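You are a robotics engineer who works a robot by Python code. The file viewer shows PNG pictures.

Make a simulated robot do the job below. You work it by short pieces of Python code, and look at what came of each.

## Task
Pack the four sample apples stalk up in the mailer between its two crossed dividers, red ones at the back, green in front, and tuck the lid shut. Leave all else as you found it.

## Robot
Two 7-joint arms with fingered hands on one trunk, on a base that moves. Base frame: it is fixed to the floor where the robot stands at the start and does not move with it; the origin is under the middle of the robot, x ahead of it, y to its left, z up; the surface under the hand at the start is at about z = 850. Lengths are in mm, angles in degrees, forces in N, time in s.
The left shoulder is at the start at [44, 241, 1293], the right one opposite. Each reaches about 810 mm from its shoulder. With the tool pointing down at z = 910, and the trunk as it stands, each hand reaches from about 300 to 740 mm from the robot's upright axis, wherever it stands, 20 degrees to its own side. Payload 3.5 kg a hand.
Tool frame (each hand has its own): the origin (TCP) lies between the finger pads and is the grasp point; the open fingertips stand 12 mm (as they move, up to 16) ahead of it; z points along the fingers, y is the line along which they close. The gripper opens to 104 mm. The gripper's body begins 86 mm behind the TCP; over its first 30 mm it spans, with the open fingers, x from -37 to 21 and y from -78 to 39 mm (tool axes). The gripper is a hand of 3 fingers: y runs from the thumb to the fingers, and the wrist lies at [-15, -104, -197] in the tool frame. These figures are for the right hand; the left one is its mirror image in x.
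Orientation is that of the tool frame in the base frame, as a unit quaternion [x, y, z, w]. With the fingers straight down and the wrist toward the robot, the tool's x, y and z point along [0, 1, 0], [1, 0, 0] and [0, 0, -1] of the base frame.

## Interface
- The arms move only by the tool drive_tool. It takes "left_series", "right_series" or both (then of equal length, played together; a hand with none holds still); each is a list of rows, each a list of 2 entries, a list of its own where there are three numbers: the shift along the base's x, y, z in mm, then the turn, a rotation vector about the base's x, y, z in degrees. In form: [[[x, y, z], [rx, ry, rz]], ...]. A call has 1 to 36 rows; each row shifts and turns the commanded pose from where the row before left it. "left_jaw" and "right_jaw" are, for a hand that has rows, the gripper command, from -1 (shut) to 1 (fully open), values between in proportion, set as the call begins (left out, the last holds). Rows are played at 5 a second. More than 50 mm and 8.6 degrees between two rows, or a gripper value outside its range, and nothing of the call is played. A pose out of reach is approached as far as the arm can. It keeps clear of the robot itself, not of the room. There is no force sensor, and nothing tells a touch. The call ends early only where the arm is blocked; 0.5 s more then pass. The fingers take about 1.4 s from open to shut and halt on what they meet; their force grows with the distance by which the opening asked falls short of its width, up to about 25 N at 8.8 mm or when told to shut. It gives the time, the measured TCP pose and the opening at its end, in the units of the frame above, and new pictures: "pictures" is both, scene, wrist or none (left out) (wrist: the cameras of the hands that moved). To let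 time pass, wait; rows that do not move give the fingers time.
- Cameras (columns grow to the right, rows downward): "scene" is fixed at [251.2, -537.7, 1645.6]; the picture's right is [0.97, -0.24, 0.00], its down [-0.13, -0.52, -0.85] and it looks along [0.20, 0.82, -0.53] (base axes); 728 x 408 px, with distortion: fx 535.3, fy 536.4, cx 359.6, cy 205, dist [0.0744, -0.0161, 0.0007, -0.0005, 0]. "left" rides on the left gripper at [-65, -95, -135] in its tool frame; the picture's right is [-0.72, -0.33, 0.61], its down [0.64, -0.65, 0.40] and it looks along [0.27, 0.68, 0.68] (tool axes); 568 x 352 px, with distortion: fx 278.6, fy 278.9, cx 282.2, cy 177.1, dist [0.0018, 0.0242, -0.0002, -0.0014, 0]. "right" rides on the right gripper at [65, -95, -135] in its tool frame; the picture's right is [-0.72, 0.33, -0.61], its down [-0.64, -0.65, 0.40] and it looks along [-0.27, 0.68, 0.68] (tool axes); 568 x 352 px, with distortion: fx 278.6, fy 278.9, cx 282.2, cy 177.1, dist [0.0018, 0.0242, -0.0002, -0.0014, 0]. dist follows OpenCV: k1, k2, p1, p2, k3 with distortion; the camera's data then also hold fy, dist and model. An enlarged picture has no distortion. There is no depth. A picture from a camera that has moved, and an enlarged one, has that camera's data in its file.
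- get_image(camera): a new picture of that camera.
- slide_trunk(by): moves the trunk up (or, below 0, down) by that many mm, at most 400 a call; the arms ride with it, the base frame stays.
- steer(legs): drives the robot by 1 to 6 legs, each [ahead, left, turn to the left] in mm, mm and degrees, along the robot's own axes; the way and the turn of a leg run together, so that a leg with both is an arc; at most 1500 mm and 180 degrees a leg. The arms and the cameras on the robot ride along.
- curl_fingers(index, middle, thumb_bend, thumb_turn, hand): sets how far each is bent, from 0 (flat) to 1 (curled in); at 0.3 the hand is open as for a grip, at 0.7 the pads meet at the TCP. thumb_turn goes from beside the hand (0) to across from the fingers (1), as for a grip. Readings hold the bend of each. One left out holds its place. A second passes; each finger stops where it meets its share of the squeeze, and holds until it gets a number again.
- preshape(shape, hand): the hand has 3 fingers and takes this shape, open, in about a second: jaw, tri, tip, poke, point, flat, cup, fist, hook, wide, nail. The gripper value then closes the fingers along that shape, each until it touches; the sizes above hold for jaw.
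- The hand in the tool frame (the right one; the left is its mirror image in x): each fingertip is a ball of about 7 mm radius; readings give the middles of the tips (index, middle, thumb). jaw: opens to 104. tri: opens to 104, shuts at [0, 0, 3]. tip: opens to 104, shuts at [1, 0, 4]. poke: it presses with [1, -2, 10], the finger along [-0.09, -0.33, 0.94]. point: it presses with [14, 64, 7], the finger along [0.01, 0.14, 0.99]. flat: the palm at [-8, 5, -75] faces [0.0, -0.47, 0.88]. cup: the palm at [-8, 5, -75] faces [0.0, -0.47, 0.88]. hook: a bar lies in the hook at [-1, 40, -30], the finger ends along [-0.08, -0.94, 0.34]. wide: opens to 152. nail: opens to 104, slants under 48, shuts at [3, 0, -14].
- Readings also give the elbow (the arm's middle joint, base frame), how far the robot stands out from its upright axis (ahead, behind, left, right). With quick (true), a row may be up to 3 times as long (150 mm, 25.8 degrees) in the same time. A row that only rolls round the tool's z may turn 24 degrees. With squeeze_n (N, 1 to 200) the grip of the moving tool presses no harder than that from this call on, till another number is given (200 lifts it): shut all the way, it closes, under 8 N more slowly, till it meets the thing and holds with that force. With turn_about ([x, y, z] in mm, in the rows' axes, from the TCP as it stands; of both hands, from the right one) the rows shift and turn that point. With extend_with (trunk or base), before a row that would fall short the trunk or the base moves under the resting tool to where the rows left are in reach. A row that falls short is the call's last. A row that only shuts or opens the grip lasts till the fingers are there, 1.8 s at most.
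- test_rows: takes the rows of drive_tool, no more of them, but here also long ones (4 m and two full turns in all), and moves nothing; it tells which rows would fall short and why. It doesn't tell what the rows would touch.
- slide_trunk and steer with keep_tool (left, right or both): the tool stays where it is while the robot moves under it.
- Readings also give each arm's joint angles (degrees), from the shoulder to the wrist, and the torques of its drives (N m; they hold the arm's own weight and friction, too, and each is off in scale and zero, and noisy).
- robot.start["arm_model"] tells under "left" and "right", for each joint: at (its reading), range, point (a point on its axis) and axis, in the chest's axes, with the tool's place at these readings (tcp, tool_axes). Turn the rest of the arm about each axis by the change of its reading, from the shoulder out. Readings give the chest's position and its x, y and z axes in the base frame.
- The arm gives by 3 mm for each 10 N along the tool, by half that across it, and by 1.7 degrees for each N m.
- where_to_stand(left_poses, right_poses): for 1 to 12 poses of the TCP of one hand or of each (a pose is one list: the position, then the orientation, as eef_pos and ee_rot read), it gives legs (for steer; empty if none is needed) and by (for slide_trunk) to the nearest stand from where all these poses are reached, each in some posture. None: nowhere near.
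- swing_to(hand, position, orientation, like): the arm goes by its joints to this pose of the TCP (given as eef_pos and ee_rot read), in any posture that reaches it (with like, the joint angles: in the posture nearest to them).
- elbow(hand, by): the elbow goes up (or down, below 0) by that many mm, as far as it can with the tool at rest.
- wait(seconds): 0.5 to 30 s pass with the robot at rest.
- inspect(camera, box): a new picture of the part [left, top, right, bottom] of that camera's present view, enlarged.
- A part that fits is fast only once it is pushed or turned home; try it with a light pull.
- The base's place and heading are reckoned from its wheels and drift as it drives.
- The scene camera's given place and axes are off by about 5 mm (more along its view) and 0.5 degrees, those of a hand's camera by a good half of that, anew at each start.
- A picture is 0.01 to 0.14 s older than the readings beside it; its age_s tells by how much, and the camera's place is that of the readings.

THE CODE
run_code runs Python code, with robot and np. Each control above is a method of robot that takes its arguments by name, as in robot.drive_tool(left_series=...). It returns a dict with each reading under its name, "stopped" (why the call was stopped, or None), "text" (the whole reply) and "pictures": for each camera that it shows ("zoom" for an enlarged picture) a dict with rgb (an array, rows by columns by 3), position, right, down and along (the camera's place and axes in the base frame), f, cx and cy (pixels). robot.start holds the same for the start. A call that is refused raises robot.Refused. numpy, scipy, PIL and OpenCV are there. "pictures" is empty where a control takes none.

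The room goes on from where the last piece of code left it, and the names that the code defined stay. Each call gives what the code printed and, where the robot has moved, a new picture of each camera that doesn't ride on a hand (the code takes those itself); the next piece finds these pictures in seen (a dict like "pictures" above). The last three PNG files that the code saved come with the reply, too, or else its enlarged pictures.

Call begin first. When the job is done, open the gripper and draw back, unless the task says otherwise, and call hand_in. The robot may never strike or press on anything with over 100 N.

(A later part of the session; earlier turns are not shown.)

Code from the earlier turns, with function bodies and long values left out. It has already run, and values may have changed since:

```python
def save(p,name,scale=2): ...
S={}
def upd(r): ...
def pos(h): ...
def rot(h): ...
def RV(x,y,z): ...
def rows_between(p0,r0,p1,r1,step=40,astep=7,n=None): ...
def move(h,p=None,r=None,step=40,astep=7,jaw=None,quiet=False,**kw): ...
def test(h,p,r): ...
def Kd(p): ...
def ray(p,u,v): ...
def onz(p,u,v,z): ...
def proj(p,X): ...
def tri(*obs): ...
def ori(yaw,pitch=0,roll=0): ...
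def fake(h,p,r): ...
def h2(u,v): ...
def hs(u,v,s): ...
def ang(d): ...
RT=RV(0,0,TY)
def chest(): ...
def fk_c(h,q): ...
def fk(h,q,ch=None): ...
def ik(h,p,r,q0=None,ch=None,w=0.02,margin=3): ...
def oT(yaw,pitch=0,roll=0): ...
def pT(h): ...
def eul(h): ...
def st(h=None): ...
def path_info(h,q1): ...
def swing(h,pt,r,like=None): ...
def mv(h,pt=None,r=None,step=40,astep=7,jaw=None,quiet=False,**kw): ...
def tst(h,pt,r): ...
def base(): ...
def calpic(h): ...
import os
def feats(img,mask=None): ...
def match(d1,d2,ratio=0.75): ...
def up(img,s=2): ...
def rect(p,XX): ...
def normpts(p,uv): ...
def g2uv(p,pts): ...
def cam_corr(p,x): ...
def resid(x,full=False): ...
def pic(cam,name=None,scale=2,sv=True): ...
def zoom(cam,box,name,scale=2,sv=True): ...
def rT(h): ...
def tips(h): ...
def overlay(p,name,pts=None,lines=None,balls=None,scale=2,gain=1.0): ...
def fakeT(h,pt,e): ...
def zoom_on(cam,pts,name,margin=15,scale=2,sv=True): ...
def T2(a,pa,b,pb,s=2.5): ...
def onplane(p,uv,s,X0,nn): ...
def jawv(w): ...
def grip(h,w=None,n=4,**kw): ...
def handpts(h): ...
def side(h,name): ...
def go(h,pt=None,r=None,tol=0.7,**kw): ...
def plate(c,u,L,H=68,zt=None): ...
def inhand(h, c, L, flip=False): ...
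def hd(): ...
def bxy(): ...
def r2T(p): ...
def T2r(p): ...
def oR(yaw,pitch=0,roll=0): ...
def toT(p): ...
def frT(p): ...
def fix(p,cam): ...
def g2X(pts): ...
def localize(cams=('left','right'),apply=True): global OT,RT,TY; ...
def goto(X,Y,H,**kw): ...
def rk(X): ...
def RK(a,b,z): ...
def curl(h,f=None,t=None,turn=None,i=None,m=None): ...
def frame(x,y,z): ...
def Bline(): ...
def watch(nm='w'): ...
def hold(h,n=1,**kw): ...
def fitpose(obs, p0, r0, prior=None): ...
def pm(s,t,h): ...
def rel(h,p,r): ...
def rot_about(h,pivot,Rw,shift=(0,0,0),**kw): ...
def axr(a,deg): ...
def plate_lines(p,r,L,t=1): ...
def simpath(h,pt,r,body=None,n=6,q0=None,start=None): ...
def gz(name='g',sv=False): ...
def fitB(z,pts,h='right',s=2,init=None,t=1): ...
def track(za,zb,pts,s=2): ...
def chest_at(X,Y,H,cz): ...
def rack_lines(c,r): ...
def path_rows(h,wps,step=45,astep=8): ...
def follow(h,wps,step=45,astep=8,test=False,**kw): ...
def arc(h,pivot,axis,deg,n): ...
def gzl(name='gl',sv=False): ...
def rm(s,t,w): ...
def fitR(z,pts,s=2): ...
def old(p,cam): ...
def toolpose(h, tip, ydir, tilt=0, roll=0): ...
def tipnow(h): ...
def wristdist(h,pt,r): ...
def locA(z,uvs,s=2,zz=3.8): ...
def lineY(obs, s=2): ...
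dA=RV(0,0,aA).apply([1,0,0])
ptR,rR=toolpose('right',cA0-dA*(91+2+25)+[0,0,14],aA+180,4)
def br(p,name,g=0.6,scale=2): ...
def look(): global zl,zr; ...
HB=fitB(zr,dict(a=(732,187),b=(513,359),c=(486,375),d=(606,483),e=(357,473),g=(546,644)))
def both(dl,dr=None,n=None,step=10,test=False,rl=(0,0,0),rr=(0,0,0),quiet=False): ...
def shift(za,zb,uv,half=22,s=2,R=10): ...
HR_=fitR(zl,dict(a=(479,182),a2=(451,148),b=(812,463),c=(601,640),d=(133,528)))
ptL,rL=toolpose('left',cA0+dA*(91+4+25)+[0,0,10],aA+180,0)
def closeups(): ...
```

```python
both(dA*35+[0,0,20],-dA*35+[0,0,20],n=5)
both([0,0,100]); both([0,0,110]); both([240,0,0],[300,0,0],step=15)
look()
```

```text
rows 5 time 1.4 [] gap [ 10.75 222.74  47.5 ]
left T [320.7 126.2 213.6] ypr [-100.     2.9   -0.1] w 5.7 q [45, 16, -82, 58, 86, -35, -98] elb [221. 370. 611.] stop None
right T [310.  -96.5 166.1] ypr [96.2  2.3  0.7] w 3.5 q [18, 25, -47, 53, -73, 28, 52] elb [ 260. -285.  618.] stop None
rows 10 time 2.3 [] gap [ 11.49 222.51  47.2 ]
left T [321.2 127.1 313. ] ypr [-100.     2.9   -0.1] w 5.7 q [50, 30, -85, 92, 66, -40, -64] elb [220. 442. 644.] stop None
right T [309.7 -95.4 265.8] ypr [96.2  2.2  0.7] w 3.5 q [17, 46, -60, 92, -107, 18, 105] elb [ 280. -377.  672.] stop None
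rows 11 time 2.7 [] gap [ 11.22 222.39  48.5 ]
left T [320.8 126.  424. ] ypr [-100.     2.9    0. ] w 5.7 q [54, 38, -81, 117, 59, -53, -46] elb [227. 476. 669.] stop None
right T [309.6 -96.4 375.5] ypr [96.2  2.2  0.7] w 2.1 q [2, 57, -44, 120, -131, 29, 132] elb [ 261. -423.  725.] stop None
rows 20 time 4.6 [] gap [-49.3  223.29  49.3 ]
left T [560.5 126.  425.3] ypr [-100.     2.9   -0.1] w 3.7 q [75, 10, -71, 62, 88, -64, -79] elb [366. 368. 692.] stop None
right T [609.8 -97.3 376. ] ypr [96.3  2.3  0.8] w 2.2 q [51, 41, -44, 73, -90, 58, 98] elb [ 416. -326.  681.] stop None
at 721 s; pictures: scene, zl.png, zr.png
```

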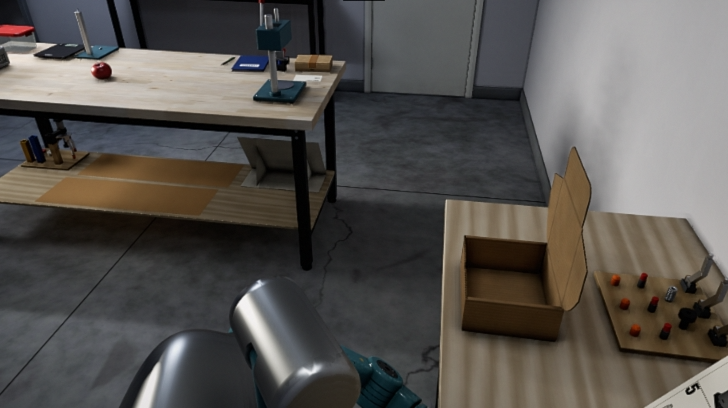

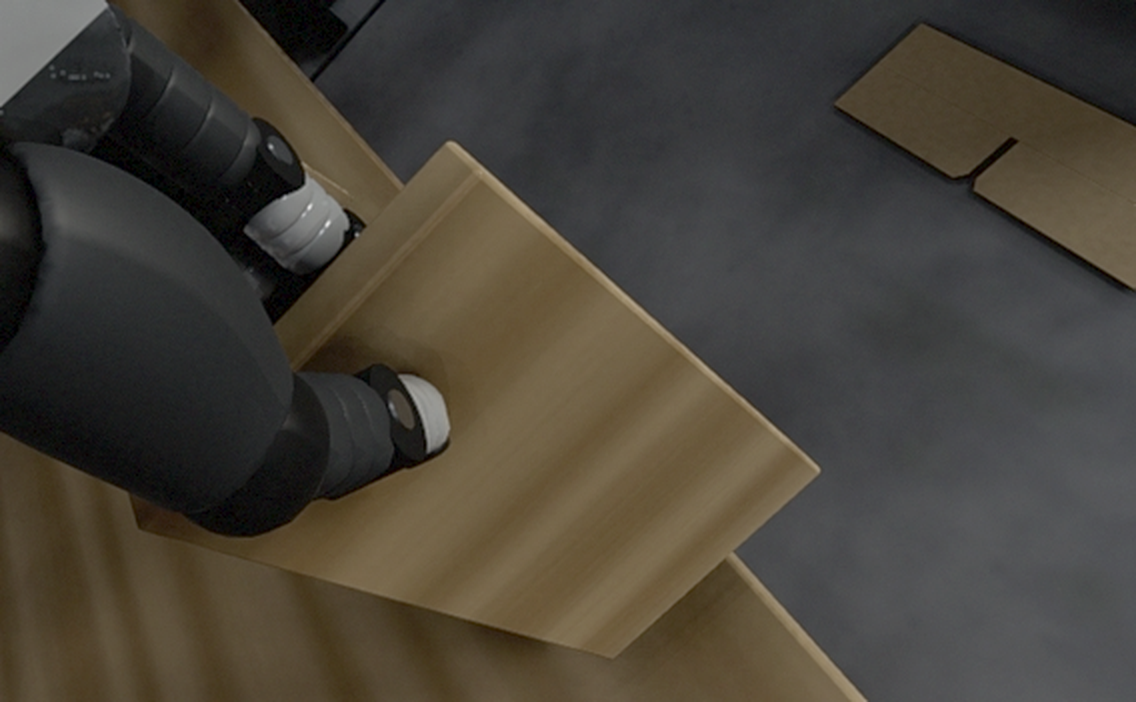

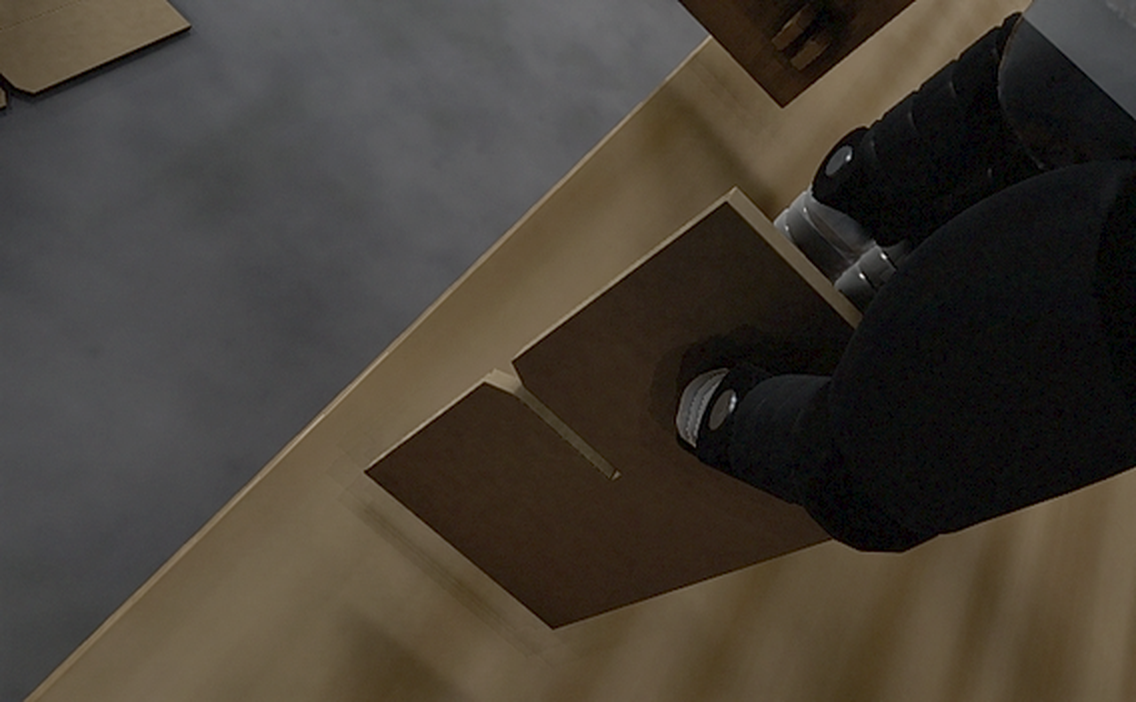

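```python
st()
print(HB,HR_)
look()
```

```text
left T [560.5 126.  425.3] ypr [-100.     2.9   -0.1] w 3.7 q [75, 10, -71, 62, 88, -64, -79] elb [366. 368. 692.] stop None
right T [609.8 -97.3 376. ] ypr [96.3  2.3  0.8] w 2.2 q [51, 41, -44, 73, -90, 58, 98] elb [ 416. -326.  681.] stop None
(array([-3.23, -8.84, 46.11]), Rotation.from_matrix(array([[-0.  ,  0.16,  0.99],
                            [-0.1 , -0.98,  0.16],
                            [ 1.  , -0.1 ,  0.02]]))) (array([ 0.25, -8.99, 75.  ]), Rotation.from_matrix(array([[ 0.  ,  0.13, -0.99],
                            [-0.05,  0.99,  0.13],
                            [ 1.  ,  0.05,  0.01]])))
at 721 s; pictures: zl.png, zr.png
```

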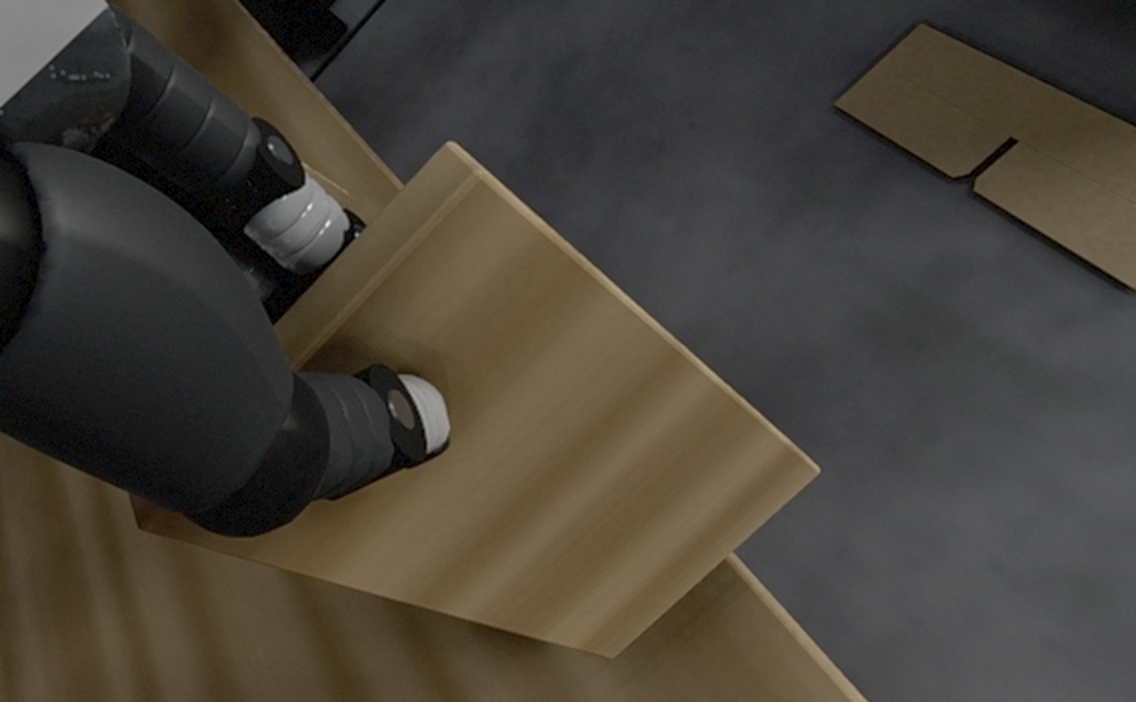

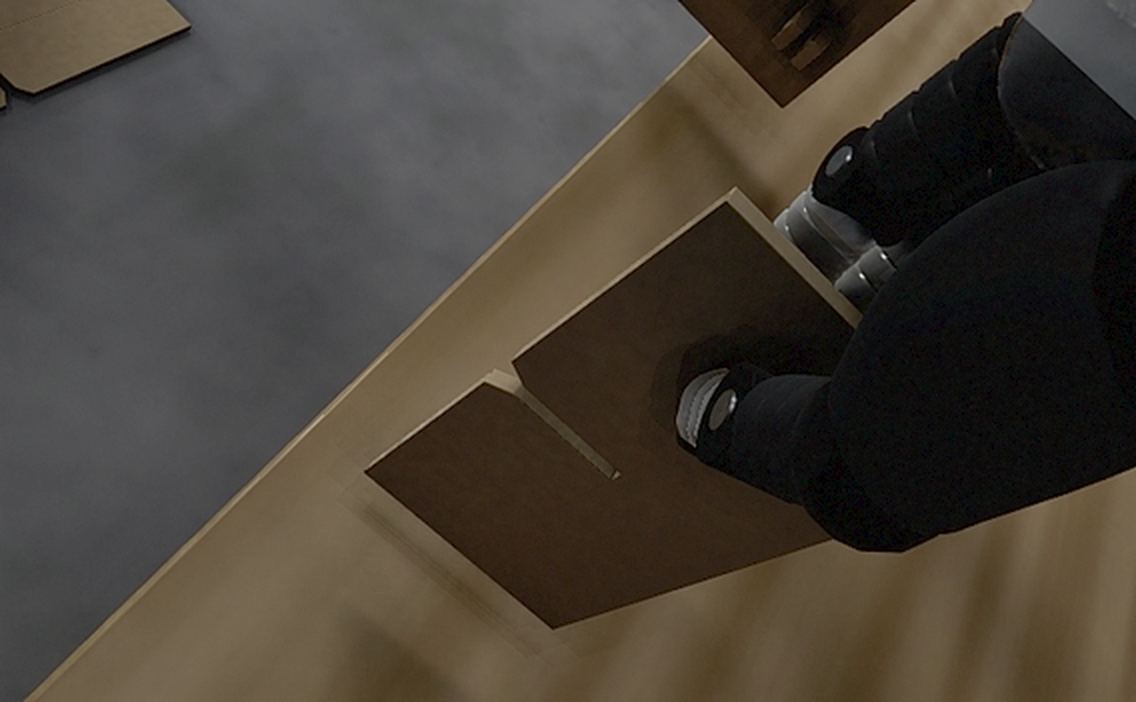

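```python
h='right'
print(tipnow(h)[0], tipnow(h)[1].apply([1,0,0]), tipnow(h)[1].apply([0,1,0]))
tp=tipnow(h)[0][0].copy(); tp[2]=244
ydirB=np.degrees(np.arctan2(*(tipnow(h)[1].apply([0,1,0])[[1,0]]))); print('ydir',ydirB)
pt,r=toolpose(h,tp,ydirB,0,0); print(pt, np.degrees((r*rot(h).inv()).magnitude()))
go(h,pt,r,step=5,astep=2)
z0=gz()
print(tipnow(h)[0])
# locate features in this zoom
c_=pT(h)+rT(h).apply(HB[0]); r_=rT(h)*HB[1]
uv=(proj(z0,c_+r_.apply([pm(2.4,1,0),pm(-6.5,1,34),pm(-81,1,34)]))+0.5)*2-0.5; print(uv)
for k in range(8):
    mv(h,pT(h)+[0,0,-2.0],quiet=True)
    z1=gz(); s1=shift(z0,z1,uv[0]); s2=shift(z0,z1,uv[1],half=10)
    print(np.round(tipnow(h)[0][:,2],1),s1,s2)
    if np.hypot(*s1[:2])>0.8: break
br(z1,'g')
```

```text
[[ 612.8  -108.79  248.68]
 [ 578.84 -107.15  248.72]
 [ 646.76 -110.42  248.64]] [-0.   -0.06 -1.  ] [-0.05 -1.    0.06]
ydir -92.75188431296543
[ 609.28 -104.94  371.77] 3.4465848930758396
right T [ 608.8 -105.   370.4] ypr [96.2  5.7  0.1] w 2.2 q [49, 41, -42, 70, -85, 59, 91] elb [ 409. -329.  677.] stop None
[[ 612.46 -108.93  242.64]
 [ 578.51 -107.2   242.61]
 [ 646.42 -110.66  242.67]]
[[500.81 441.48]
 [407.24 317.02]
 [627.11 146.79]]
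[241.2 241.2 241.3] [ 0.   -0.01  0.95] [0.05 0.04 1.  ]
[239.2 239.2 239.3] [ 0.03 -0.    0.95] [0.06 0.05 1.  ]
[236.1 236.1 236.2] [ 0.02 -0.    0.95] [0.05 0.05 1.  ]
[233.6 233.6 233.7] [0.07 0.04 0.93] [0.14 0.13 0.99]
[231.2 231.2 231.3] [0.01 0.1  0.89] [-0.68  1.08  0.97]
[230.7 230.7 230.8] [0.02 0.1  0.89] [-0.67  1.08  0.97]
[228.6 228.6 228.7] [-0.23 -0.14  0.88] [-0.37 -0.22  0.97]
[226.  226.  226.1] [-0.25 -0.14  0.87] [-0.38 -0.22  0.97]
at 728 s; pictures: scene, g.png
```

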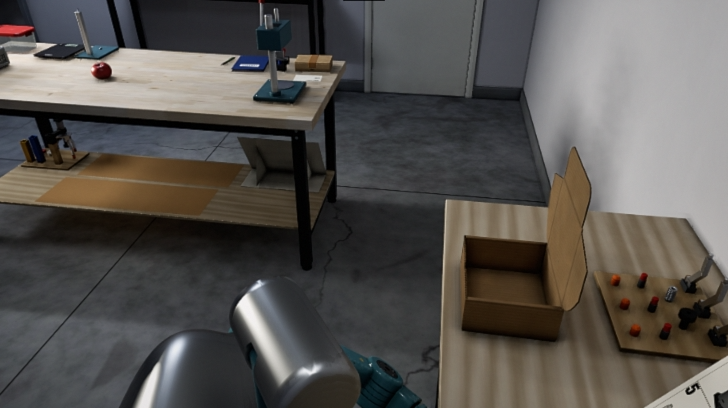

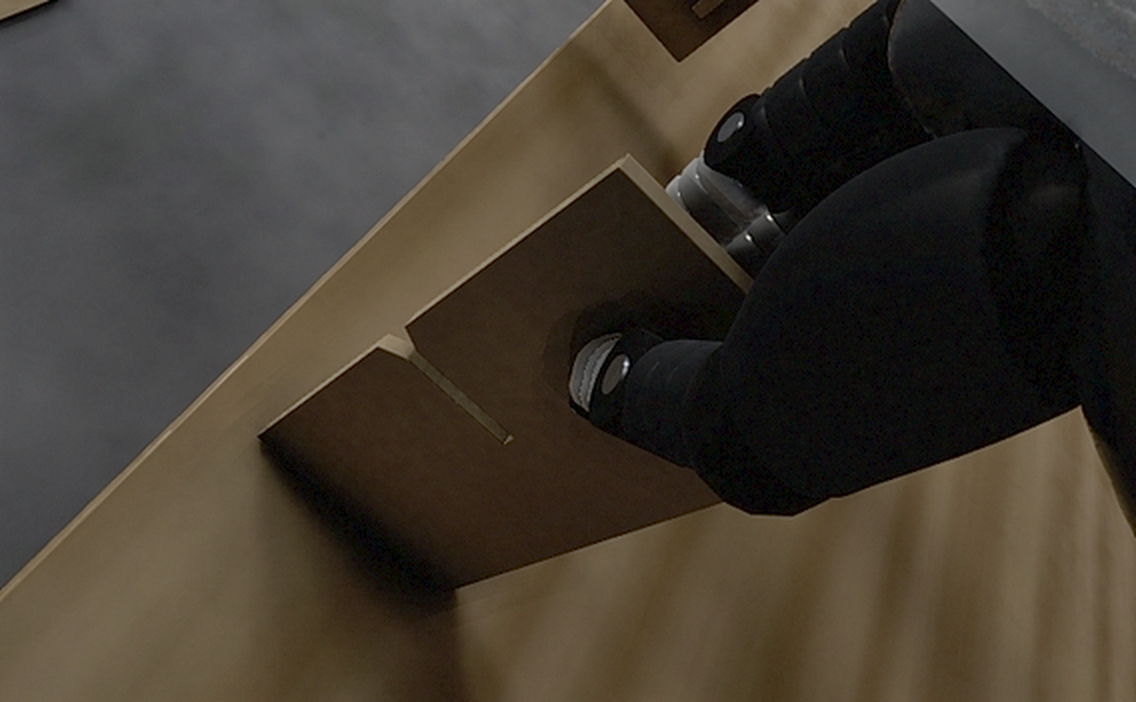

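```python
z0=z1
for k in range(5):
    mv(h,pT(h)+[0,0,-1.5],quiet=True)
    z1=gz(); s1=shift(z0,z1,uv[0],half=12); s2=shift(z0,z1,(625,185),half=12)
    print(np.round(tipnow(h)[0][:,2],1),s1,s2,S['right_fingertips'])
    if np.hypot(*s1[:2])>0.8: break
br(z1,'g')
```

```text
[225.5 225.5 225.6] [0.71 0.07 0.84] [-0.15 -0.77  0.98] [[6.9, 4.8, 3.8], [-10.9, 3.5, 4.0], [0.9, -9.1, 2.6]]
[225.9 225.9 226. ] [ 0.83 -0.07  0.9 ] [ 0.59 -1.73  0.96] [[6.9, 4.8, 3.8], [-10.9, 3.5, 4.0], [0.9, -9.1, 2.6]]
at 728 s; pictures: scene, g.png
```

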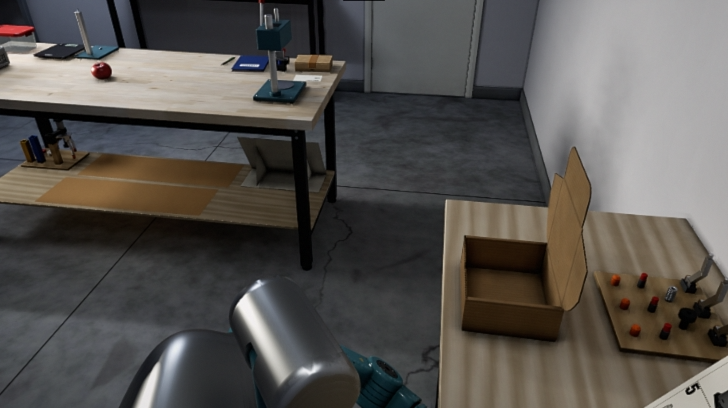

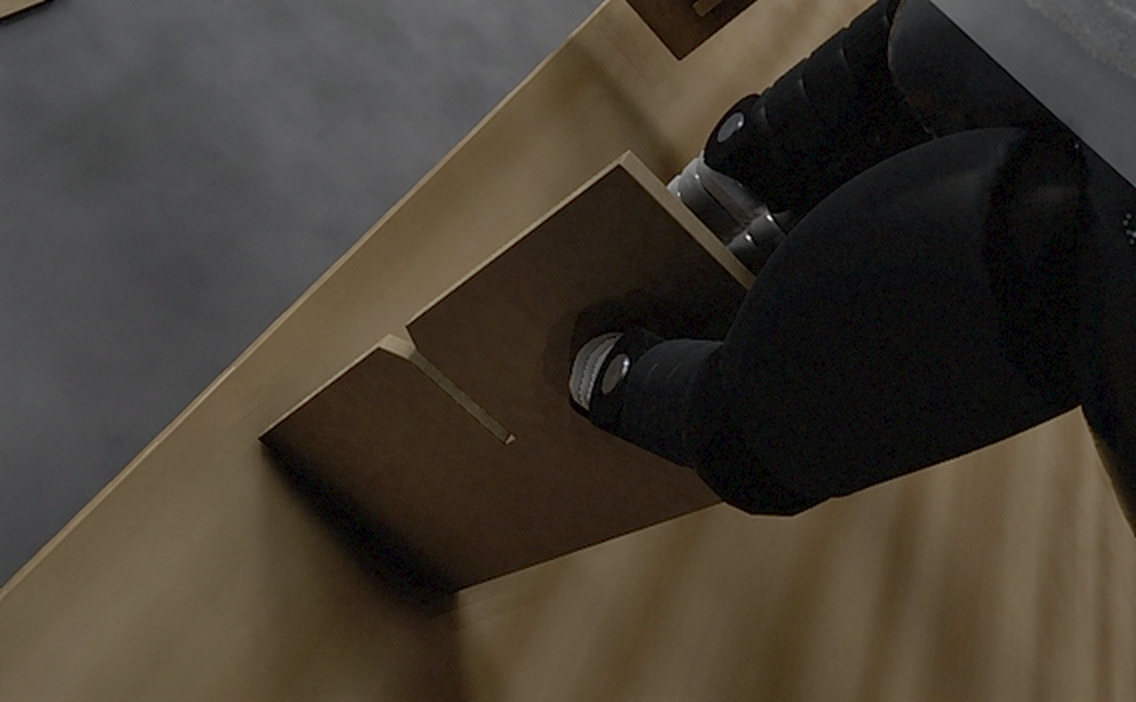

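```python
ZS=226.0
tipB=tipnow(h)[0][0].copy(); tipB[2]=ZS; rB=tipnow(h)[1]
nB=rB.apply([0,1,0]); nB[2]=0; nB/=np.linalg.norm(nB)   # toward the thumb side
print('tipB',tipB,'nB',nB,'pT',pT(h))
mv(h,pT(h)+[0,0,0.7],quiet=True)
curl(h,t=0.645)
curl(h,t=0.61)
print(tips(h), (tips(h)-tipB)@nB)
z1=gz(); br(z1,'g')
```

```text
tipB [ 613.25 -106.96  226.  ] nB [-0.05 -1.    0.  ] pT [ 609.63 -103.01  353.7 ]
right curl {'thumb_bend': 0.645} [[6.1, 5.5, 4.0], [-10.9, 3.5, 4.0], [1.6, -17.0, 3.3]] [0.7, 0.71, 0.63, 1.0]
right curl {'thumb_bend': 0.61} [[6.1, 5.5, 4.0], [-10.9, 3.5, 4.0], [0.0, -20.9, 3.8]] [0.7, 0.71, 0.63, 1.0]
[[ 602.93  -99.9   348.78]
 [ 620.05 -100.04  348.54]
 [ 611.84 -125.38  346.36]] [-6.53 -7.26 18.46]
at 731 s; pictures: scene, g.png
```

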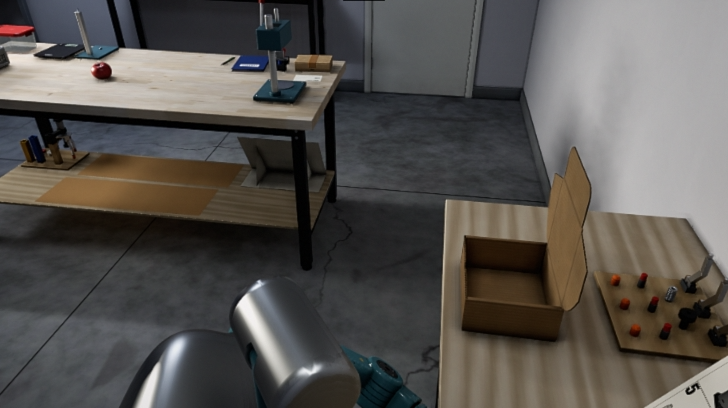

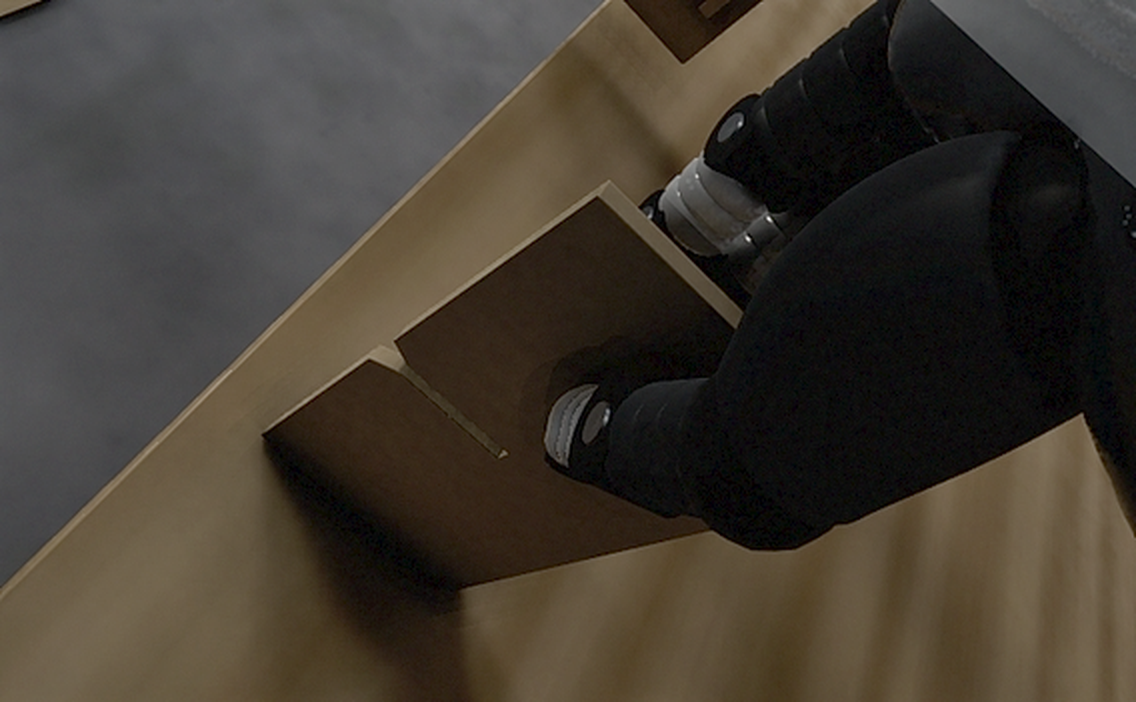

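```python
wB=np.cross([0,0,1.],nB)  # horizontal, along plate width
th_tool=np.array(S['right_fingertips'][2])
th0=tips(h)[2]; th1=tipB+nB*8.9+np.array([0,0,121.5])+wB*((th0-tipB)@wB)
r0=rT(h)
for sgn in (1,-1):
    rr=axr(wB,sgn*17.7)*r0; print(sgn, rr.inv().apply([0,0,-1]))
sgn=1 if (axr(wB,17.7)*r0).inv().apply([0,0,-1])[1]>0 else -1
wps=[]
for k in range(1,7):
    rr=axr(wB,sgn*17.7*k/6)*r0; th=th0+(th1-th0)*k/6
    wps.append((th-rr.apply(th_tool),RT*rr))
follow(h,wps,test=True)
follow(h,wps[:3]); z1=gz(); br(z1,'g1')
follow(h,wps[3:]); go(h,*wps[-1]); z2=gz(); br(z2,'g2')
print(tips(h), (tips(h)-tipB)@nB)
```

```text
1 [ 0.05 -0.39  0.92]
-1 [-0.05  0.2   0.98]
every row is in reach
right fingertips at the last pose, as now bent (base frame): [[516.0, -322.0, 342.0], [531.0, -329.0, 342.0], [514.0, -348.0, 347.0]]
right T [609.1 -99.4 349.8] ypr [96.2 -2.9  1.8] w 10.9 q [53, 38, -48, 69, -95, 57, 100] elb [ 421. -310.  675.] stop None
right T [610.9 -94.8 345.8] ypr [ 96.3 -11.6   3.1] w 10.9 q [57, 36, -53, 70, -106, 59, 113] elb [ 437. -297.  678.] stop None
right T [609.3 -94.3 346. ] ypr [ 96.5 -11.7   3.5] w 10.9 q [57, 36, -53, 70, -106, 60, 113] elb [ 436. -300.  680.] stop None
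[[ 602.44  -90.34  341.35]
 [ 619.54  -90.58  340.73]
 [ 611.42 -115.38  346.51]] [-16.05 -16.68   8.5 ]
at 735 s; pictures: scene, g1.png, g2.png
```

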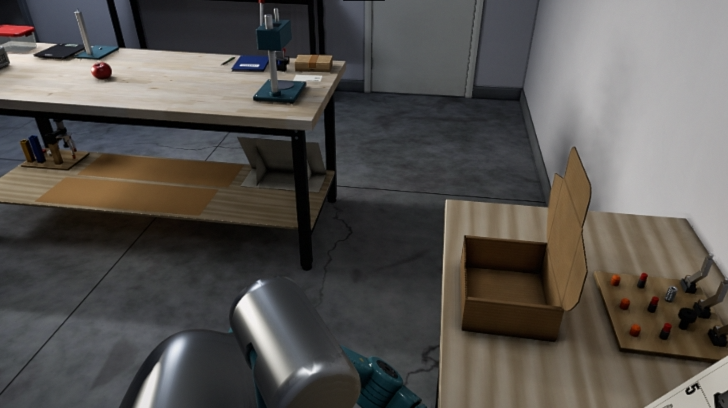

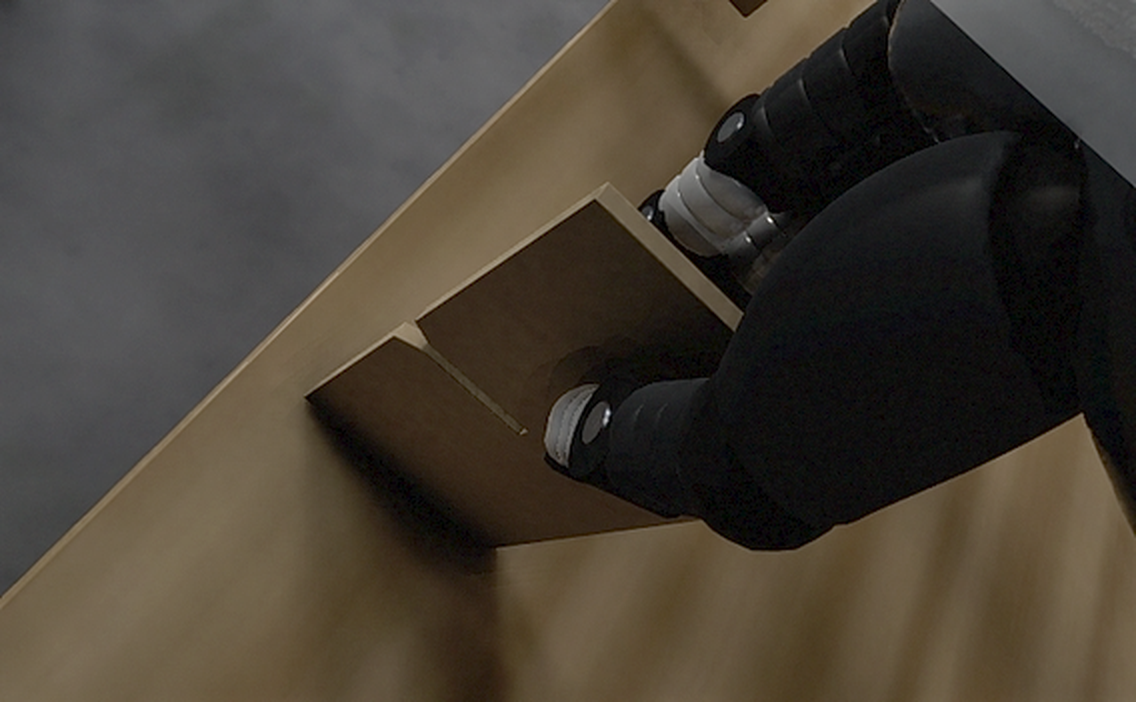

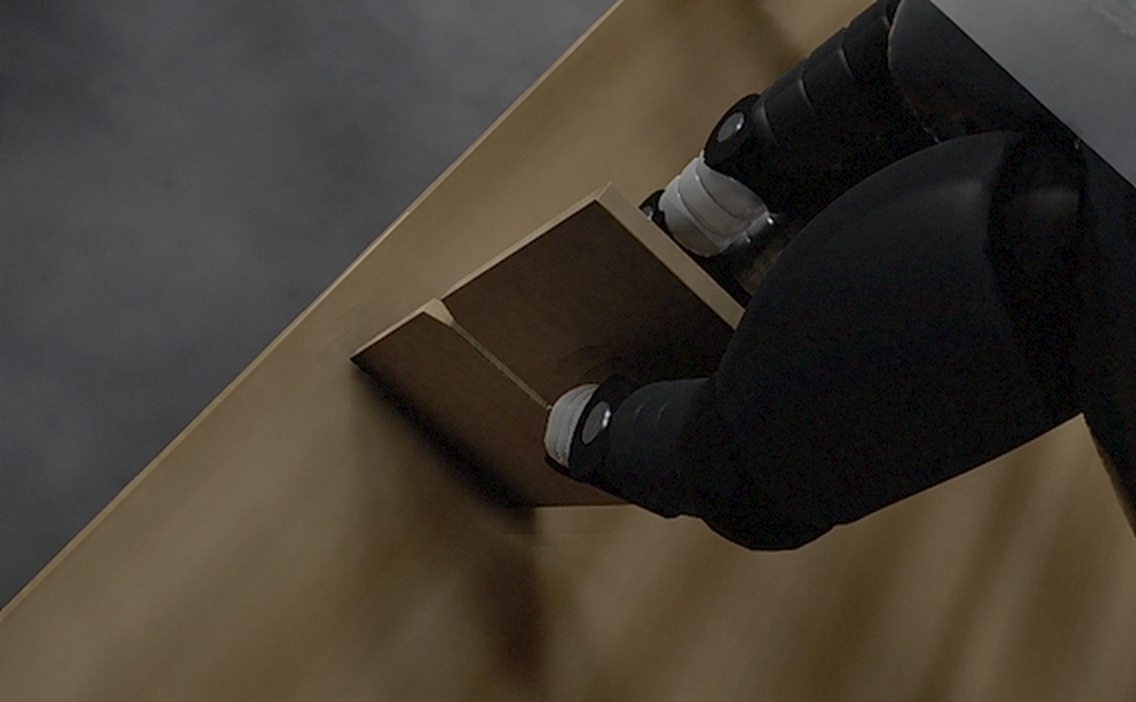

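```python
H2=fitB(z2,dict(a=(596,199),b=(443,301),e=(351,360),g=(520,507),d=(549,409)))
n_=H2[1].apply([0,1,0])
print('tips n-dist',[(round(float((np.array(t)-H2[0])@n_),1), round(float((np.array(t)-H2[0])@H2[1].apply([1,0,0])),1)) for t in S['right_fingertips']])
curl(h,f=0.76)
z3=gz(); br(z3,'g1')
curl(h,f=0.84)
z4=gz(); br(z4,'g2')
```

```text
fit rms 1.09 max 2.8
in hand: centre [-7.19  1.98 43.73] long [-0.06  0.15  0.99] width [0.99 0.11 0.04] tip [-11.99  14.51 123.61]
tips n-dist [(-8.5, -39.4), (-8.2, -38.7), (16.8, -43.3)]
right curl {'index': 0.76, 'middle': 0.76} [[6.1, 1.9, 1.8], [-10.5, -0.1, 1.2], [0.0, -20.9, 3.8]] [0.72, 0.72, 0.63, 1.0]
right curl {'index': 0.84, 'middle': 0.84} [[5.1, -2.9, -2.3], [-9.5, -9.2, -8.1], [-0.4, -23.7, 3.9]] [0.74, 0.77, 0.62, 1.0]
at 738 s; pictures: scene, g1.png, g2.png
```

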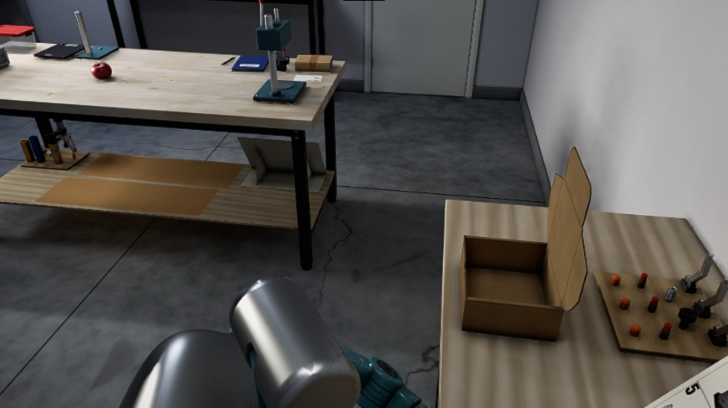

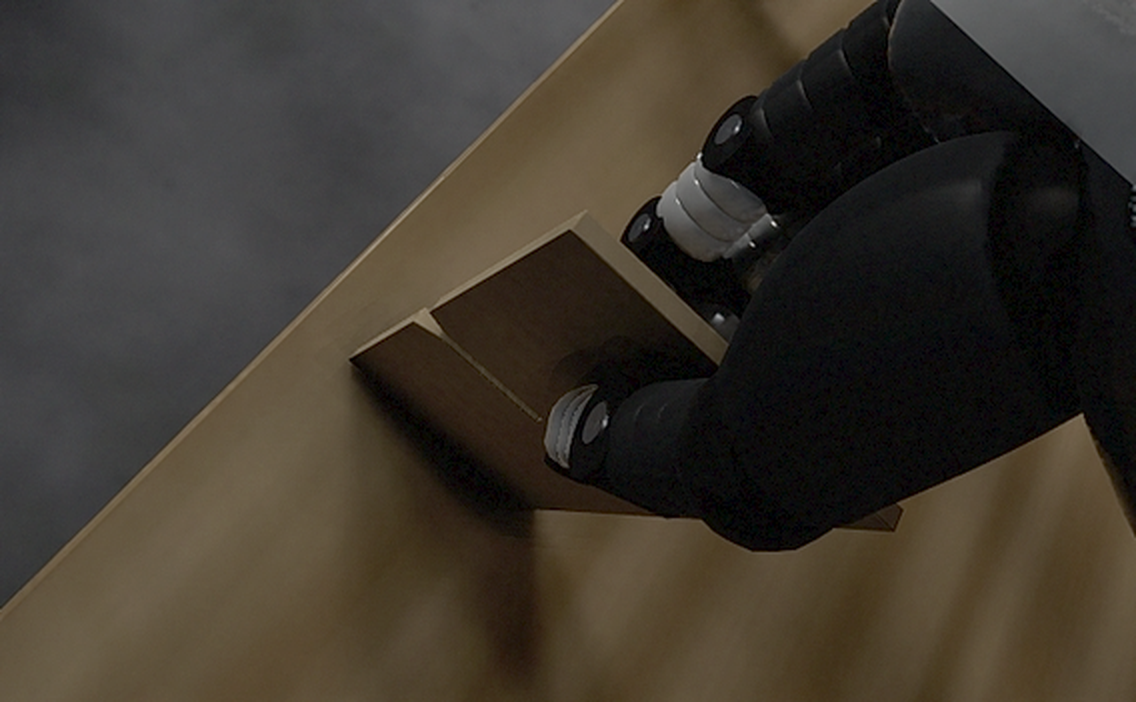

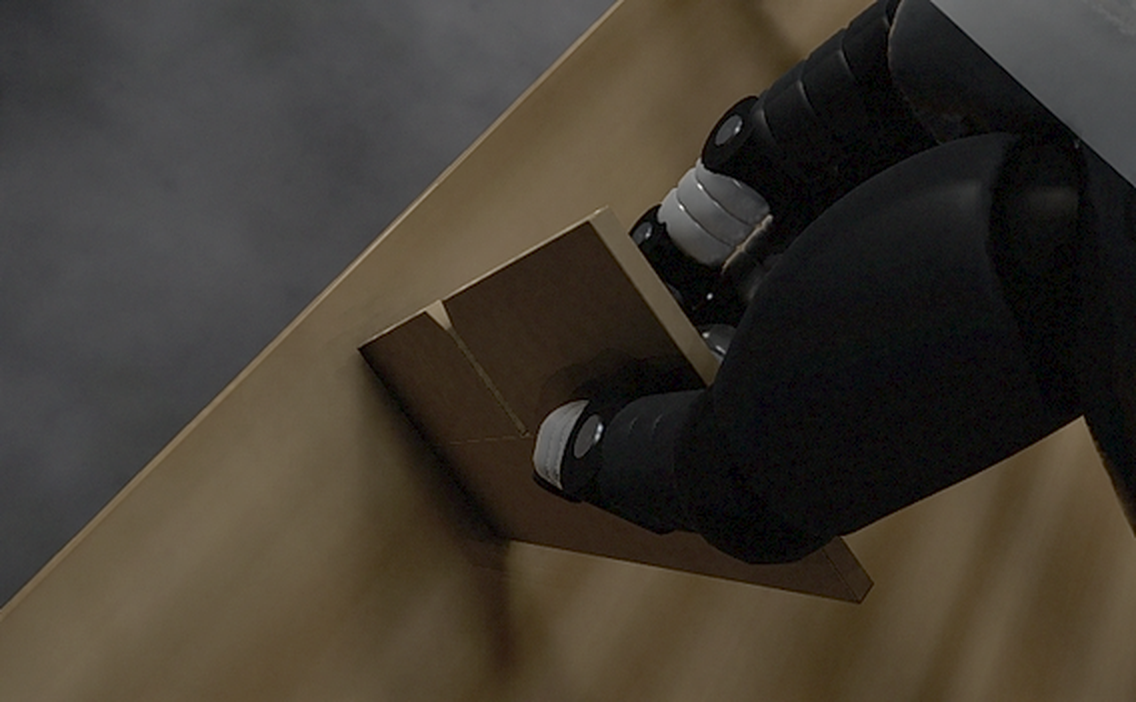

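```python
H3=fitB(z4,dict(a=(589,220),b=(443,302),e=(359,347),g=(500,538),d=(527,434),m=(859,602)),init=H2)
def tipd(H,h='right'):
    print('tips (s along, n, w)',[np.round(H[1].inv().apply(np.array(t)-H[0]),1).tolist() for t in S[h+'_fingertips']])
tipd(H3)
HBold=HB; HB=H3
print(tipnow(h)[0], tipnow(h)[1].as_matrix().T)
c_=pT(h)+rT(h).apply(HB[0]); r_=rT(h)*HB[1]
overlay(z4,'g2',lines=plate_lines(c_,r_,162),balls=[(t,7) for t in tips(h)],gain=2.0)
zz=zoom_on('left',[c_+[0,0,90],c_-[0,0,90],c_+[50,0,0],c_-[50,0,0],pT(h)+[0,-40,90]],'g1',margin=10,sv=False); br(zz,'g1')
```

```text
fit rms 0.84 max 1.6
in hand: centre [-6.31 -5.67 43.66] long [-0.06  0.2   0.98] width [ 0.95  0.31 -0.01] tip [-11.21  10.86 122.81]
tips (s along, n, w) [[-45.0, -8.8, 12.0], [-51.1, -8.7, -3.8], [-42.9, 10.1, 0.2]]
[[ 614.57 -107.77  223.29]
 [ 581.33 -100.61  223.3 ]
 [ 647.81 -114.92  223.27]] [[-0.    0.   -1.  ]
 [-0.21 -0.98 -0.  ]
 [-0.98  0.21  0.  ]]
at 738 s; pictures: g2.png, g1.png
```

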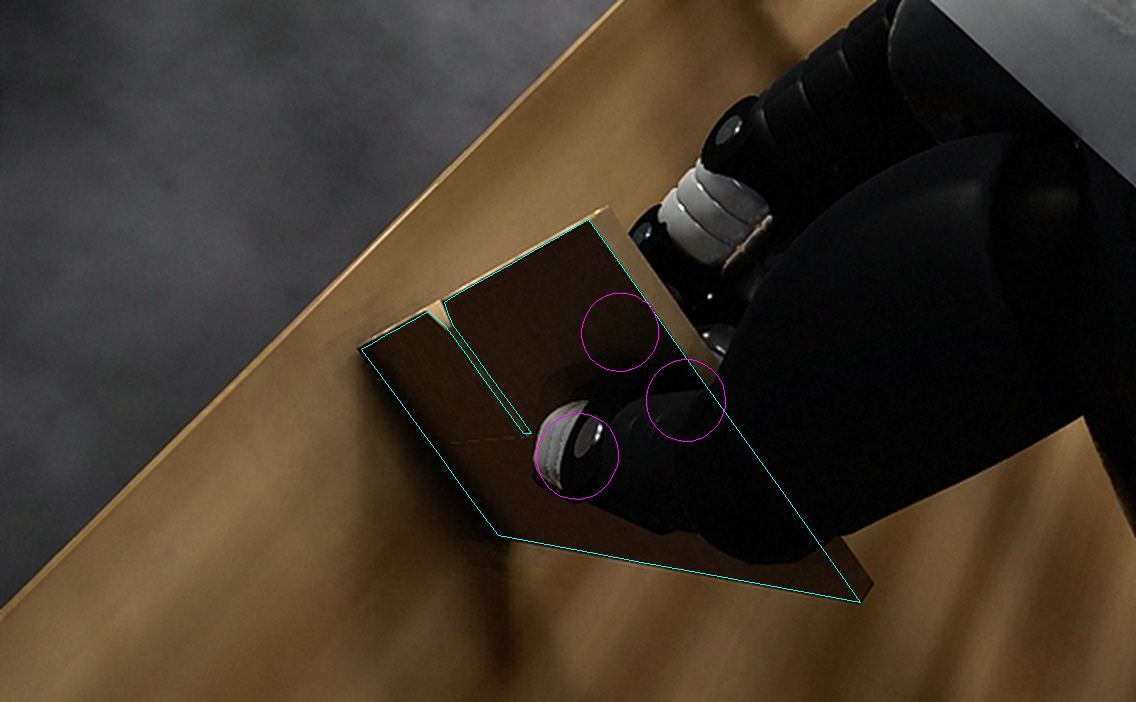

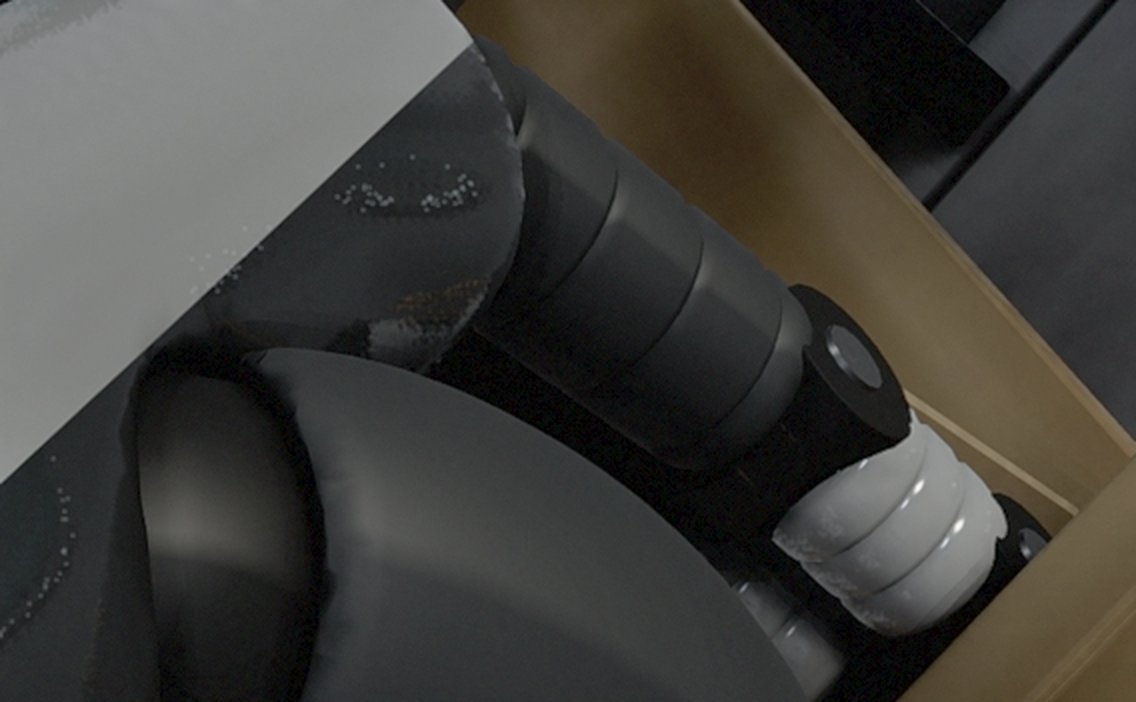

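```python
mv(h,pT(h)+[0,0,2.5],quiet=True); z5=gz(); print(shift(z4,z5,(590,222),half=10,R=25),shift(z4,z5,(440,315),half=8,R=25),S['right_fingertips'])
mv(h,pT(h)+[0,0,3.0],quiet=True); upd(robot.wait(seconds=1)); z6=gz(); print(shift(z4,z6,(590,222),half=10,R=25),shift(z4,z6,(440,315),half=8,R=25),S['right_fingertips'])
br(z6,'g2')
```

```text
[ 4.02 -6.25  0.93] [ 0.58 -1.71  0.94] [[5.1, -2.9, -2.3], [-10.2, -9.3, -9.6], [1.7, -21.8, 3.9]]
[ 3.9  -7.94  0.97] [-1.61 -5.16  0.95] [[6.4, -3.3, -3.5], [-9.4, -9.9, -10.7], [2.1, -21.4, 4.3]]
at 740 s; pictures: scene, g2.png
```

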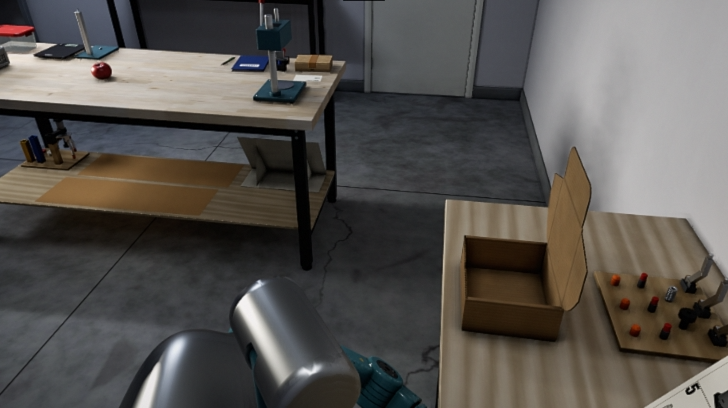

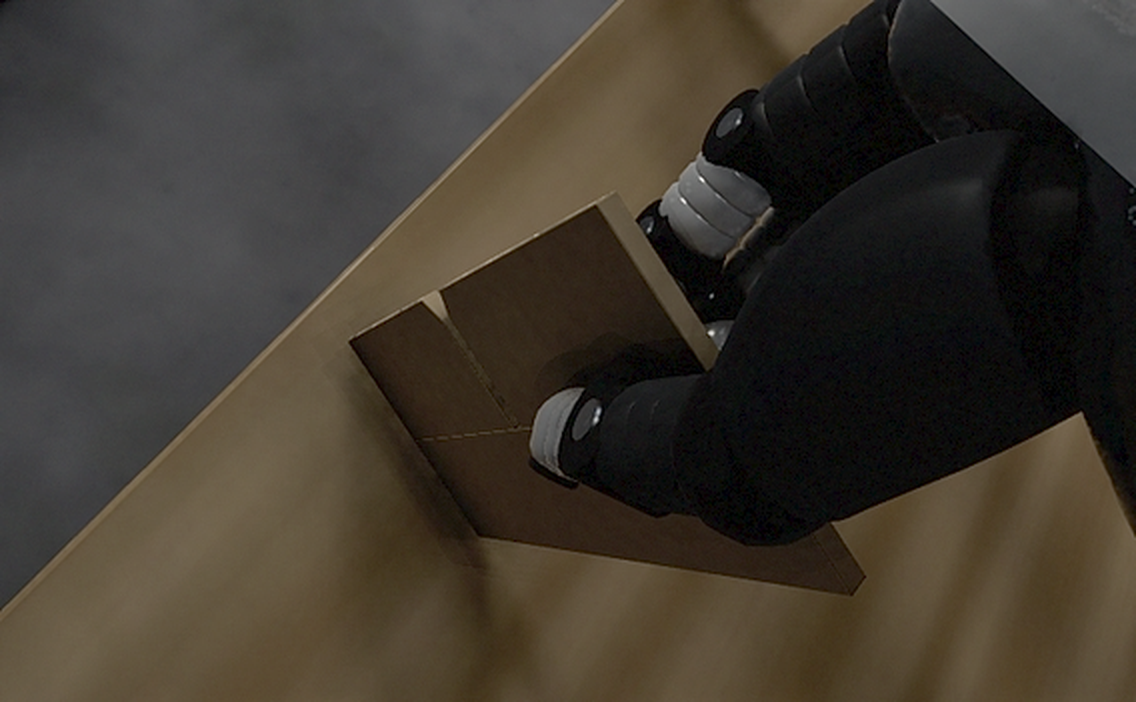

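```python
hold(h,2,squeeze_n=12); z7=gz(); print(shift(z6,z7,(597,207),half=10,R=25),shift(z6,z7,(436,305),half=8,R=25),S['right_fingertips'])
curl(h,f=0.86); z8=gz(); print(shift(z6,z8,(597,207),half=10,R=25),shift(z6,z8,(436,305),half=8,R=25))
upd(robot.wait(seconds=4)); z9=gz(); print(shift(z6,z9,(597,207),half=10,R=25),shift(z6,z9,(436,305),half=8,R=25),S['right_fingertips'])
br(z9,'g2')
```

```text
[4.18 0.94 0.96] [ 6.66 -0.76  0.95] [[6.4, -3.3, -3.5], [-10.7, -10.3, -12.6], [0.8, -21.4, 4.4]]
right curl {'index': 0.86, 'middle': 0.86} [[5.4, -6.9, -7.0], [-9.2, -12.8, -16.2], [1.1, -24.4, 3.4]] [0.77, 0.81, 0.58, 1.0]
[-7.2   9.94  0.95] [-0.92  0.94  0.93]
[-6.77 10.2   0.95] [-0.79  0.18  0.9 ] [[5.4, -6.9, -7.0], [-9.2, -12.8, -16.2], [1.1, -24.4, 3.4]]
at 746 s; pictures: scene, g2.png
```

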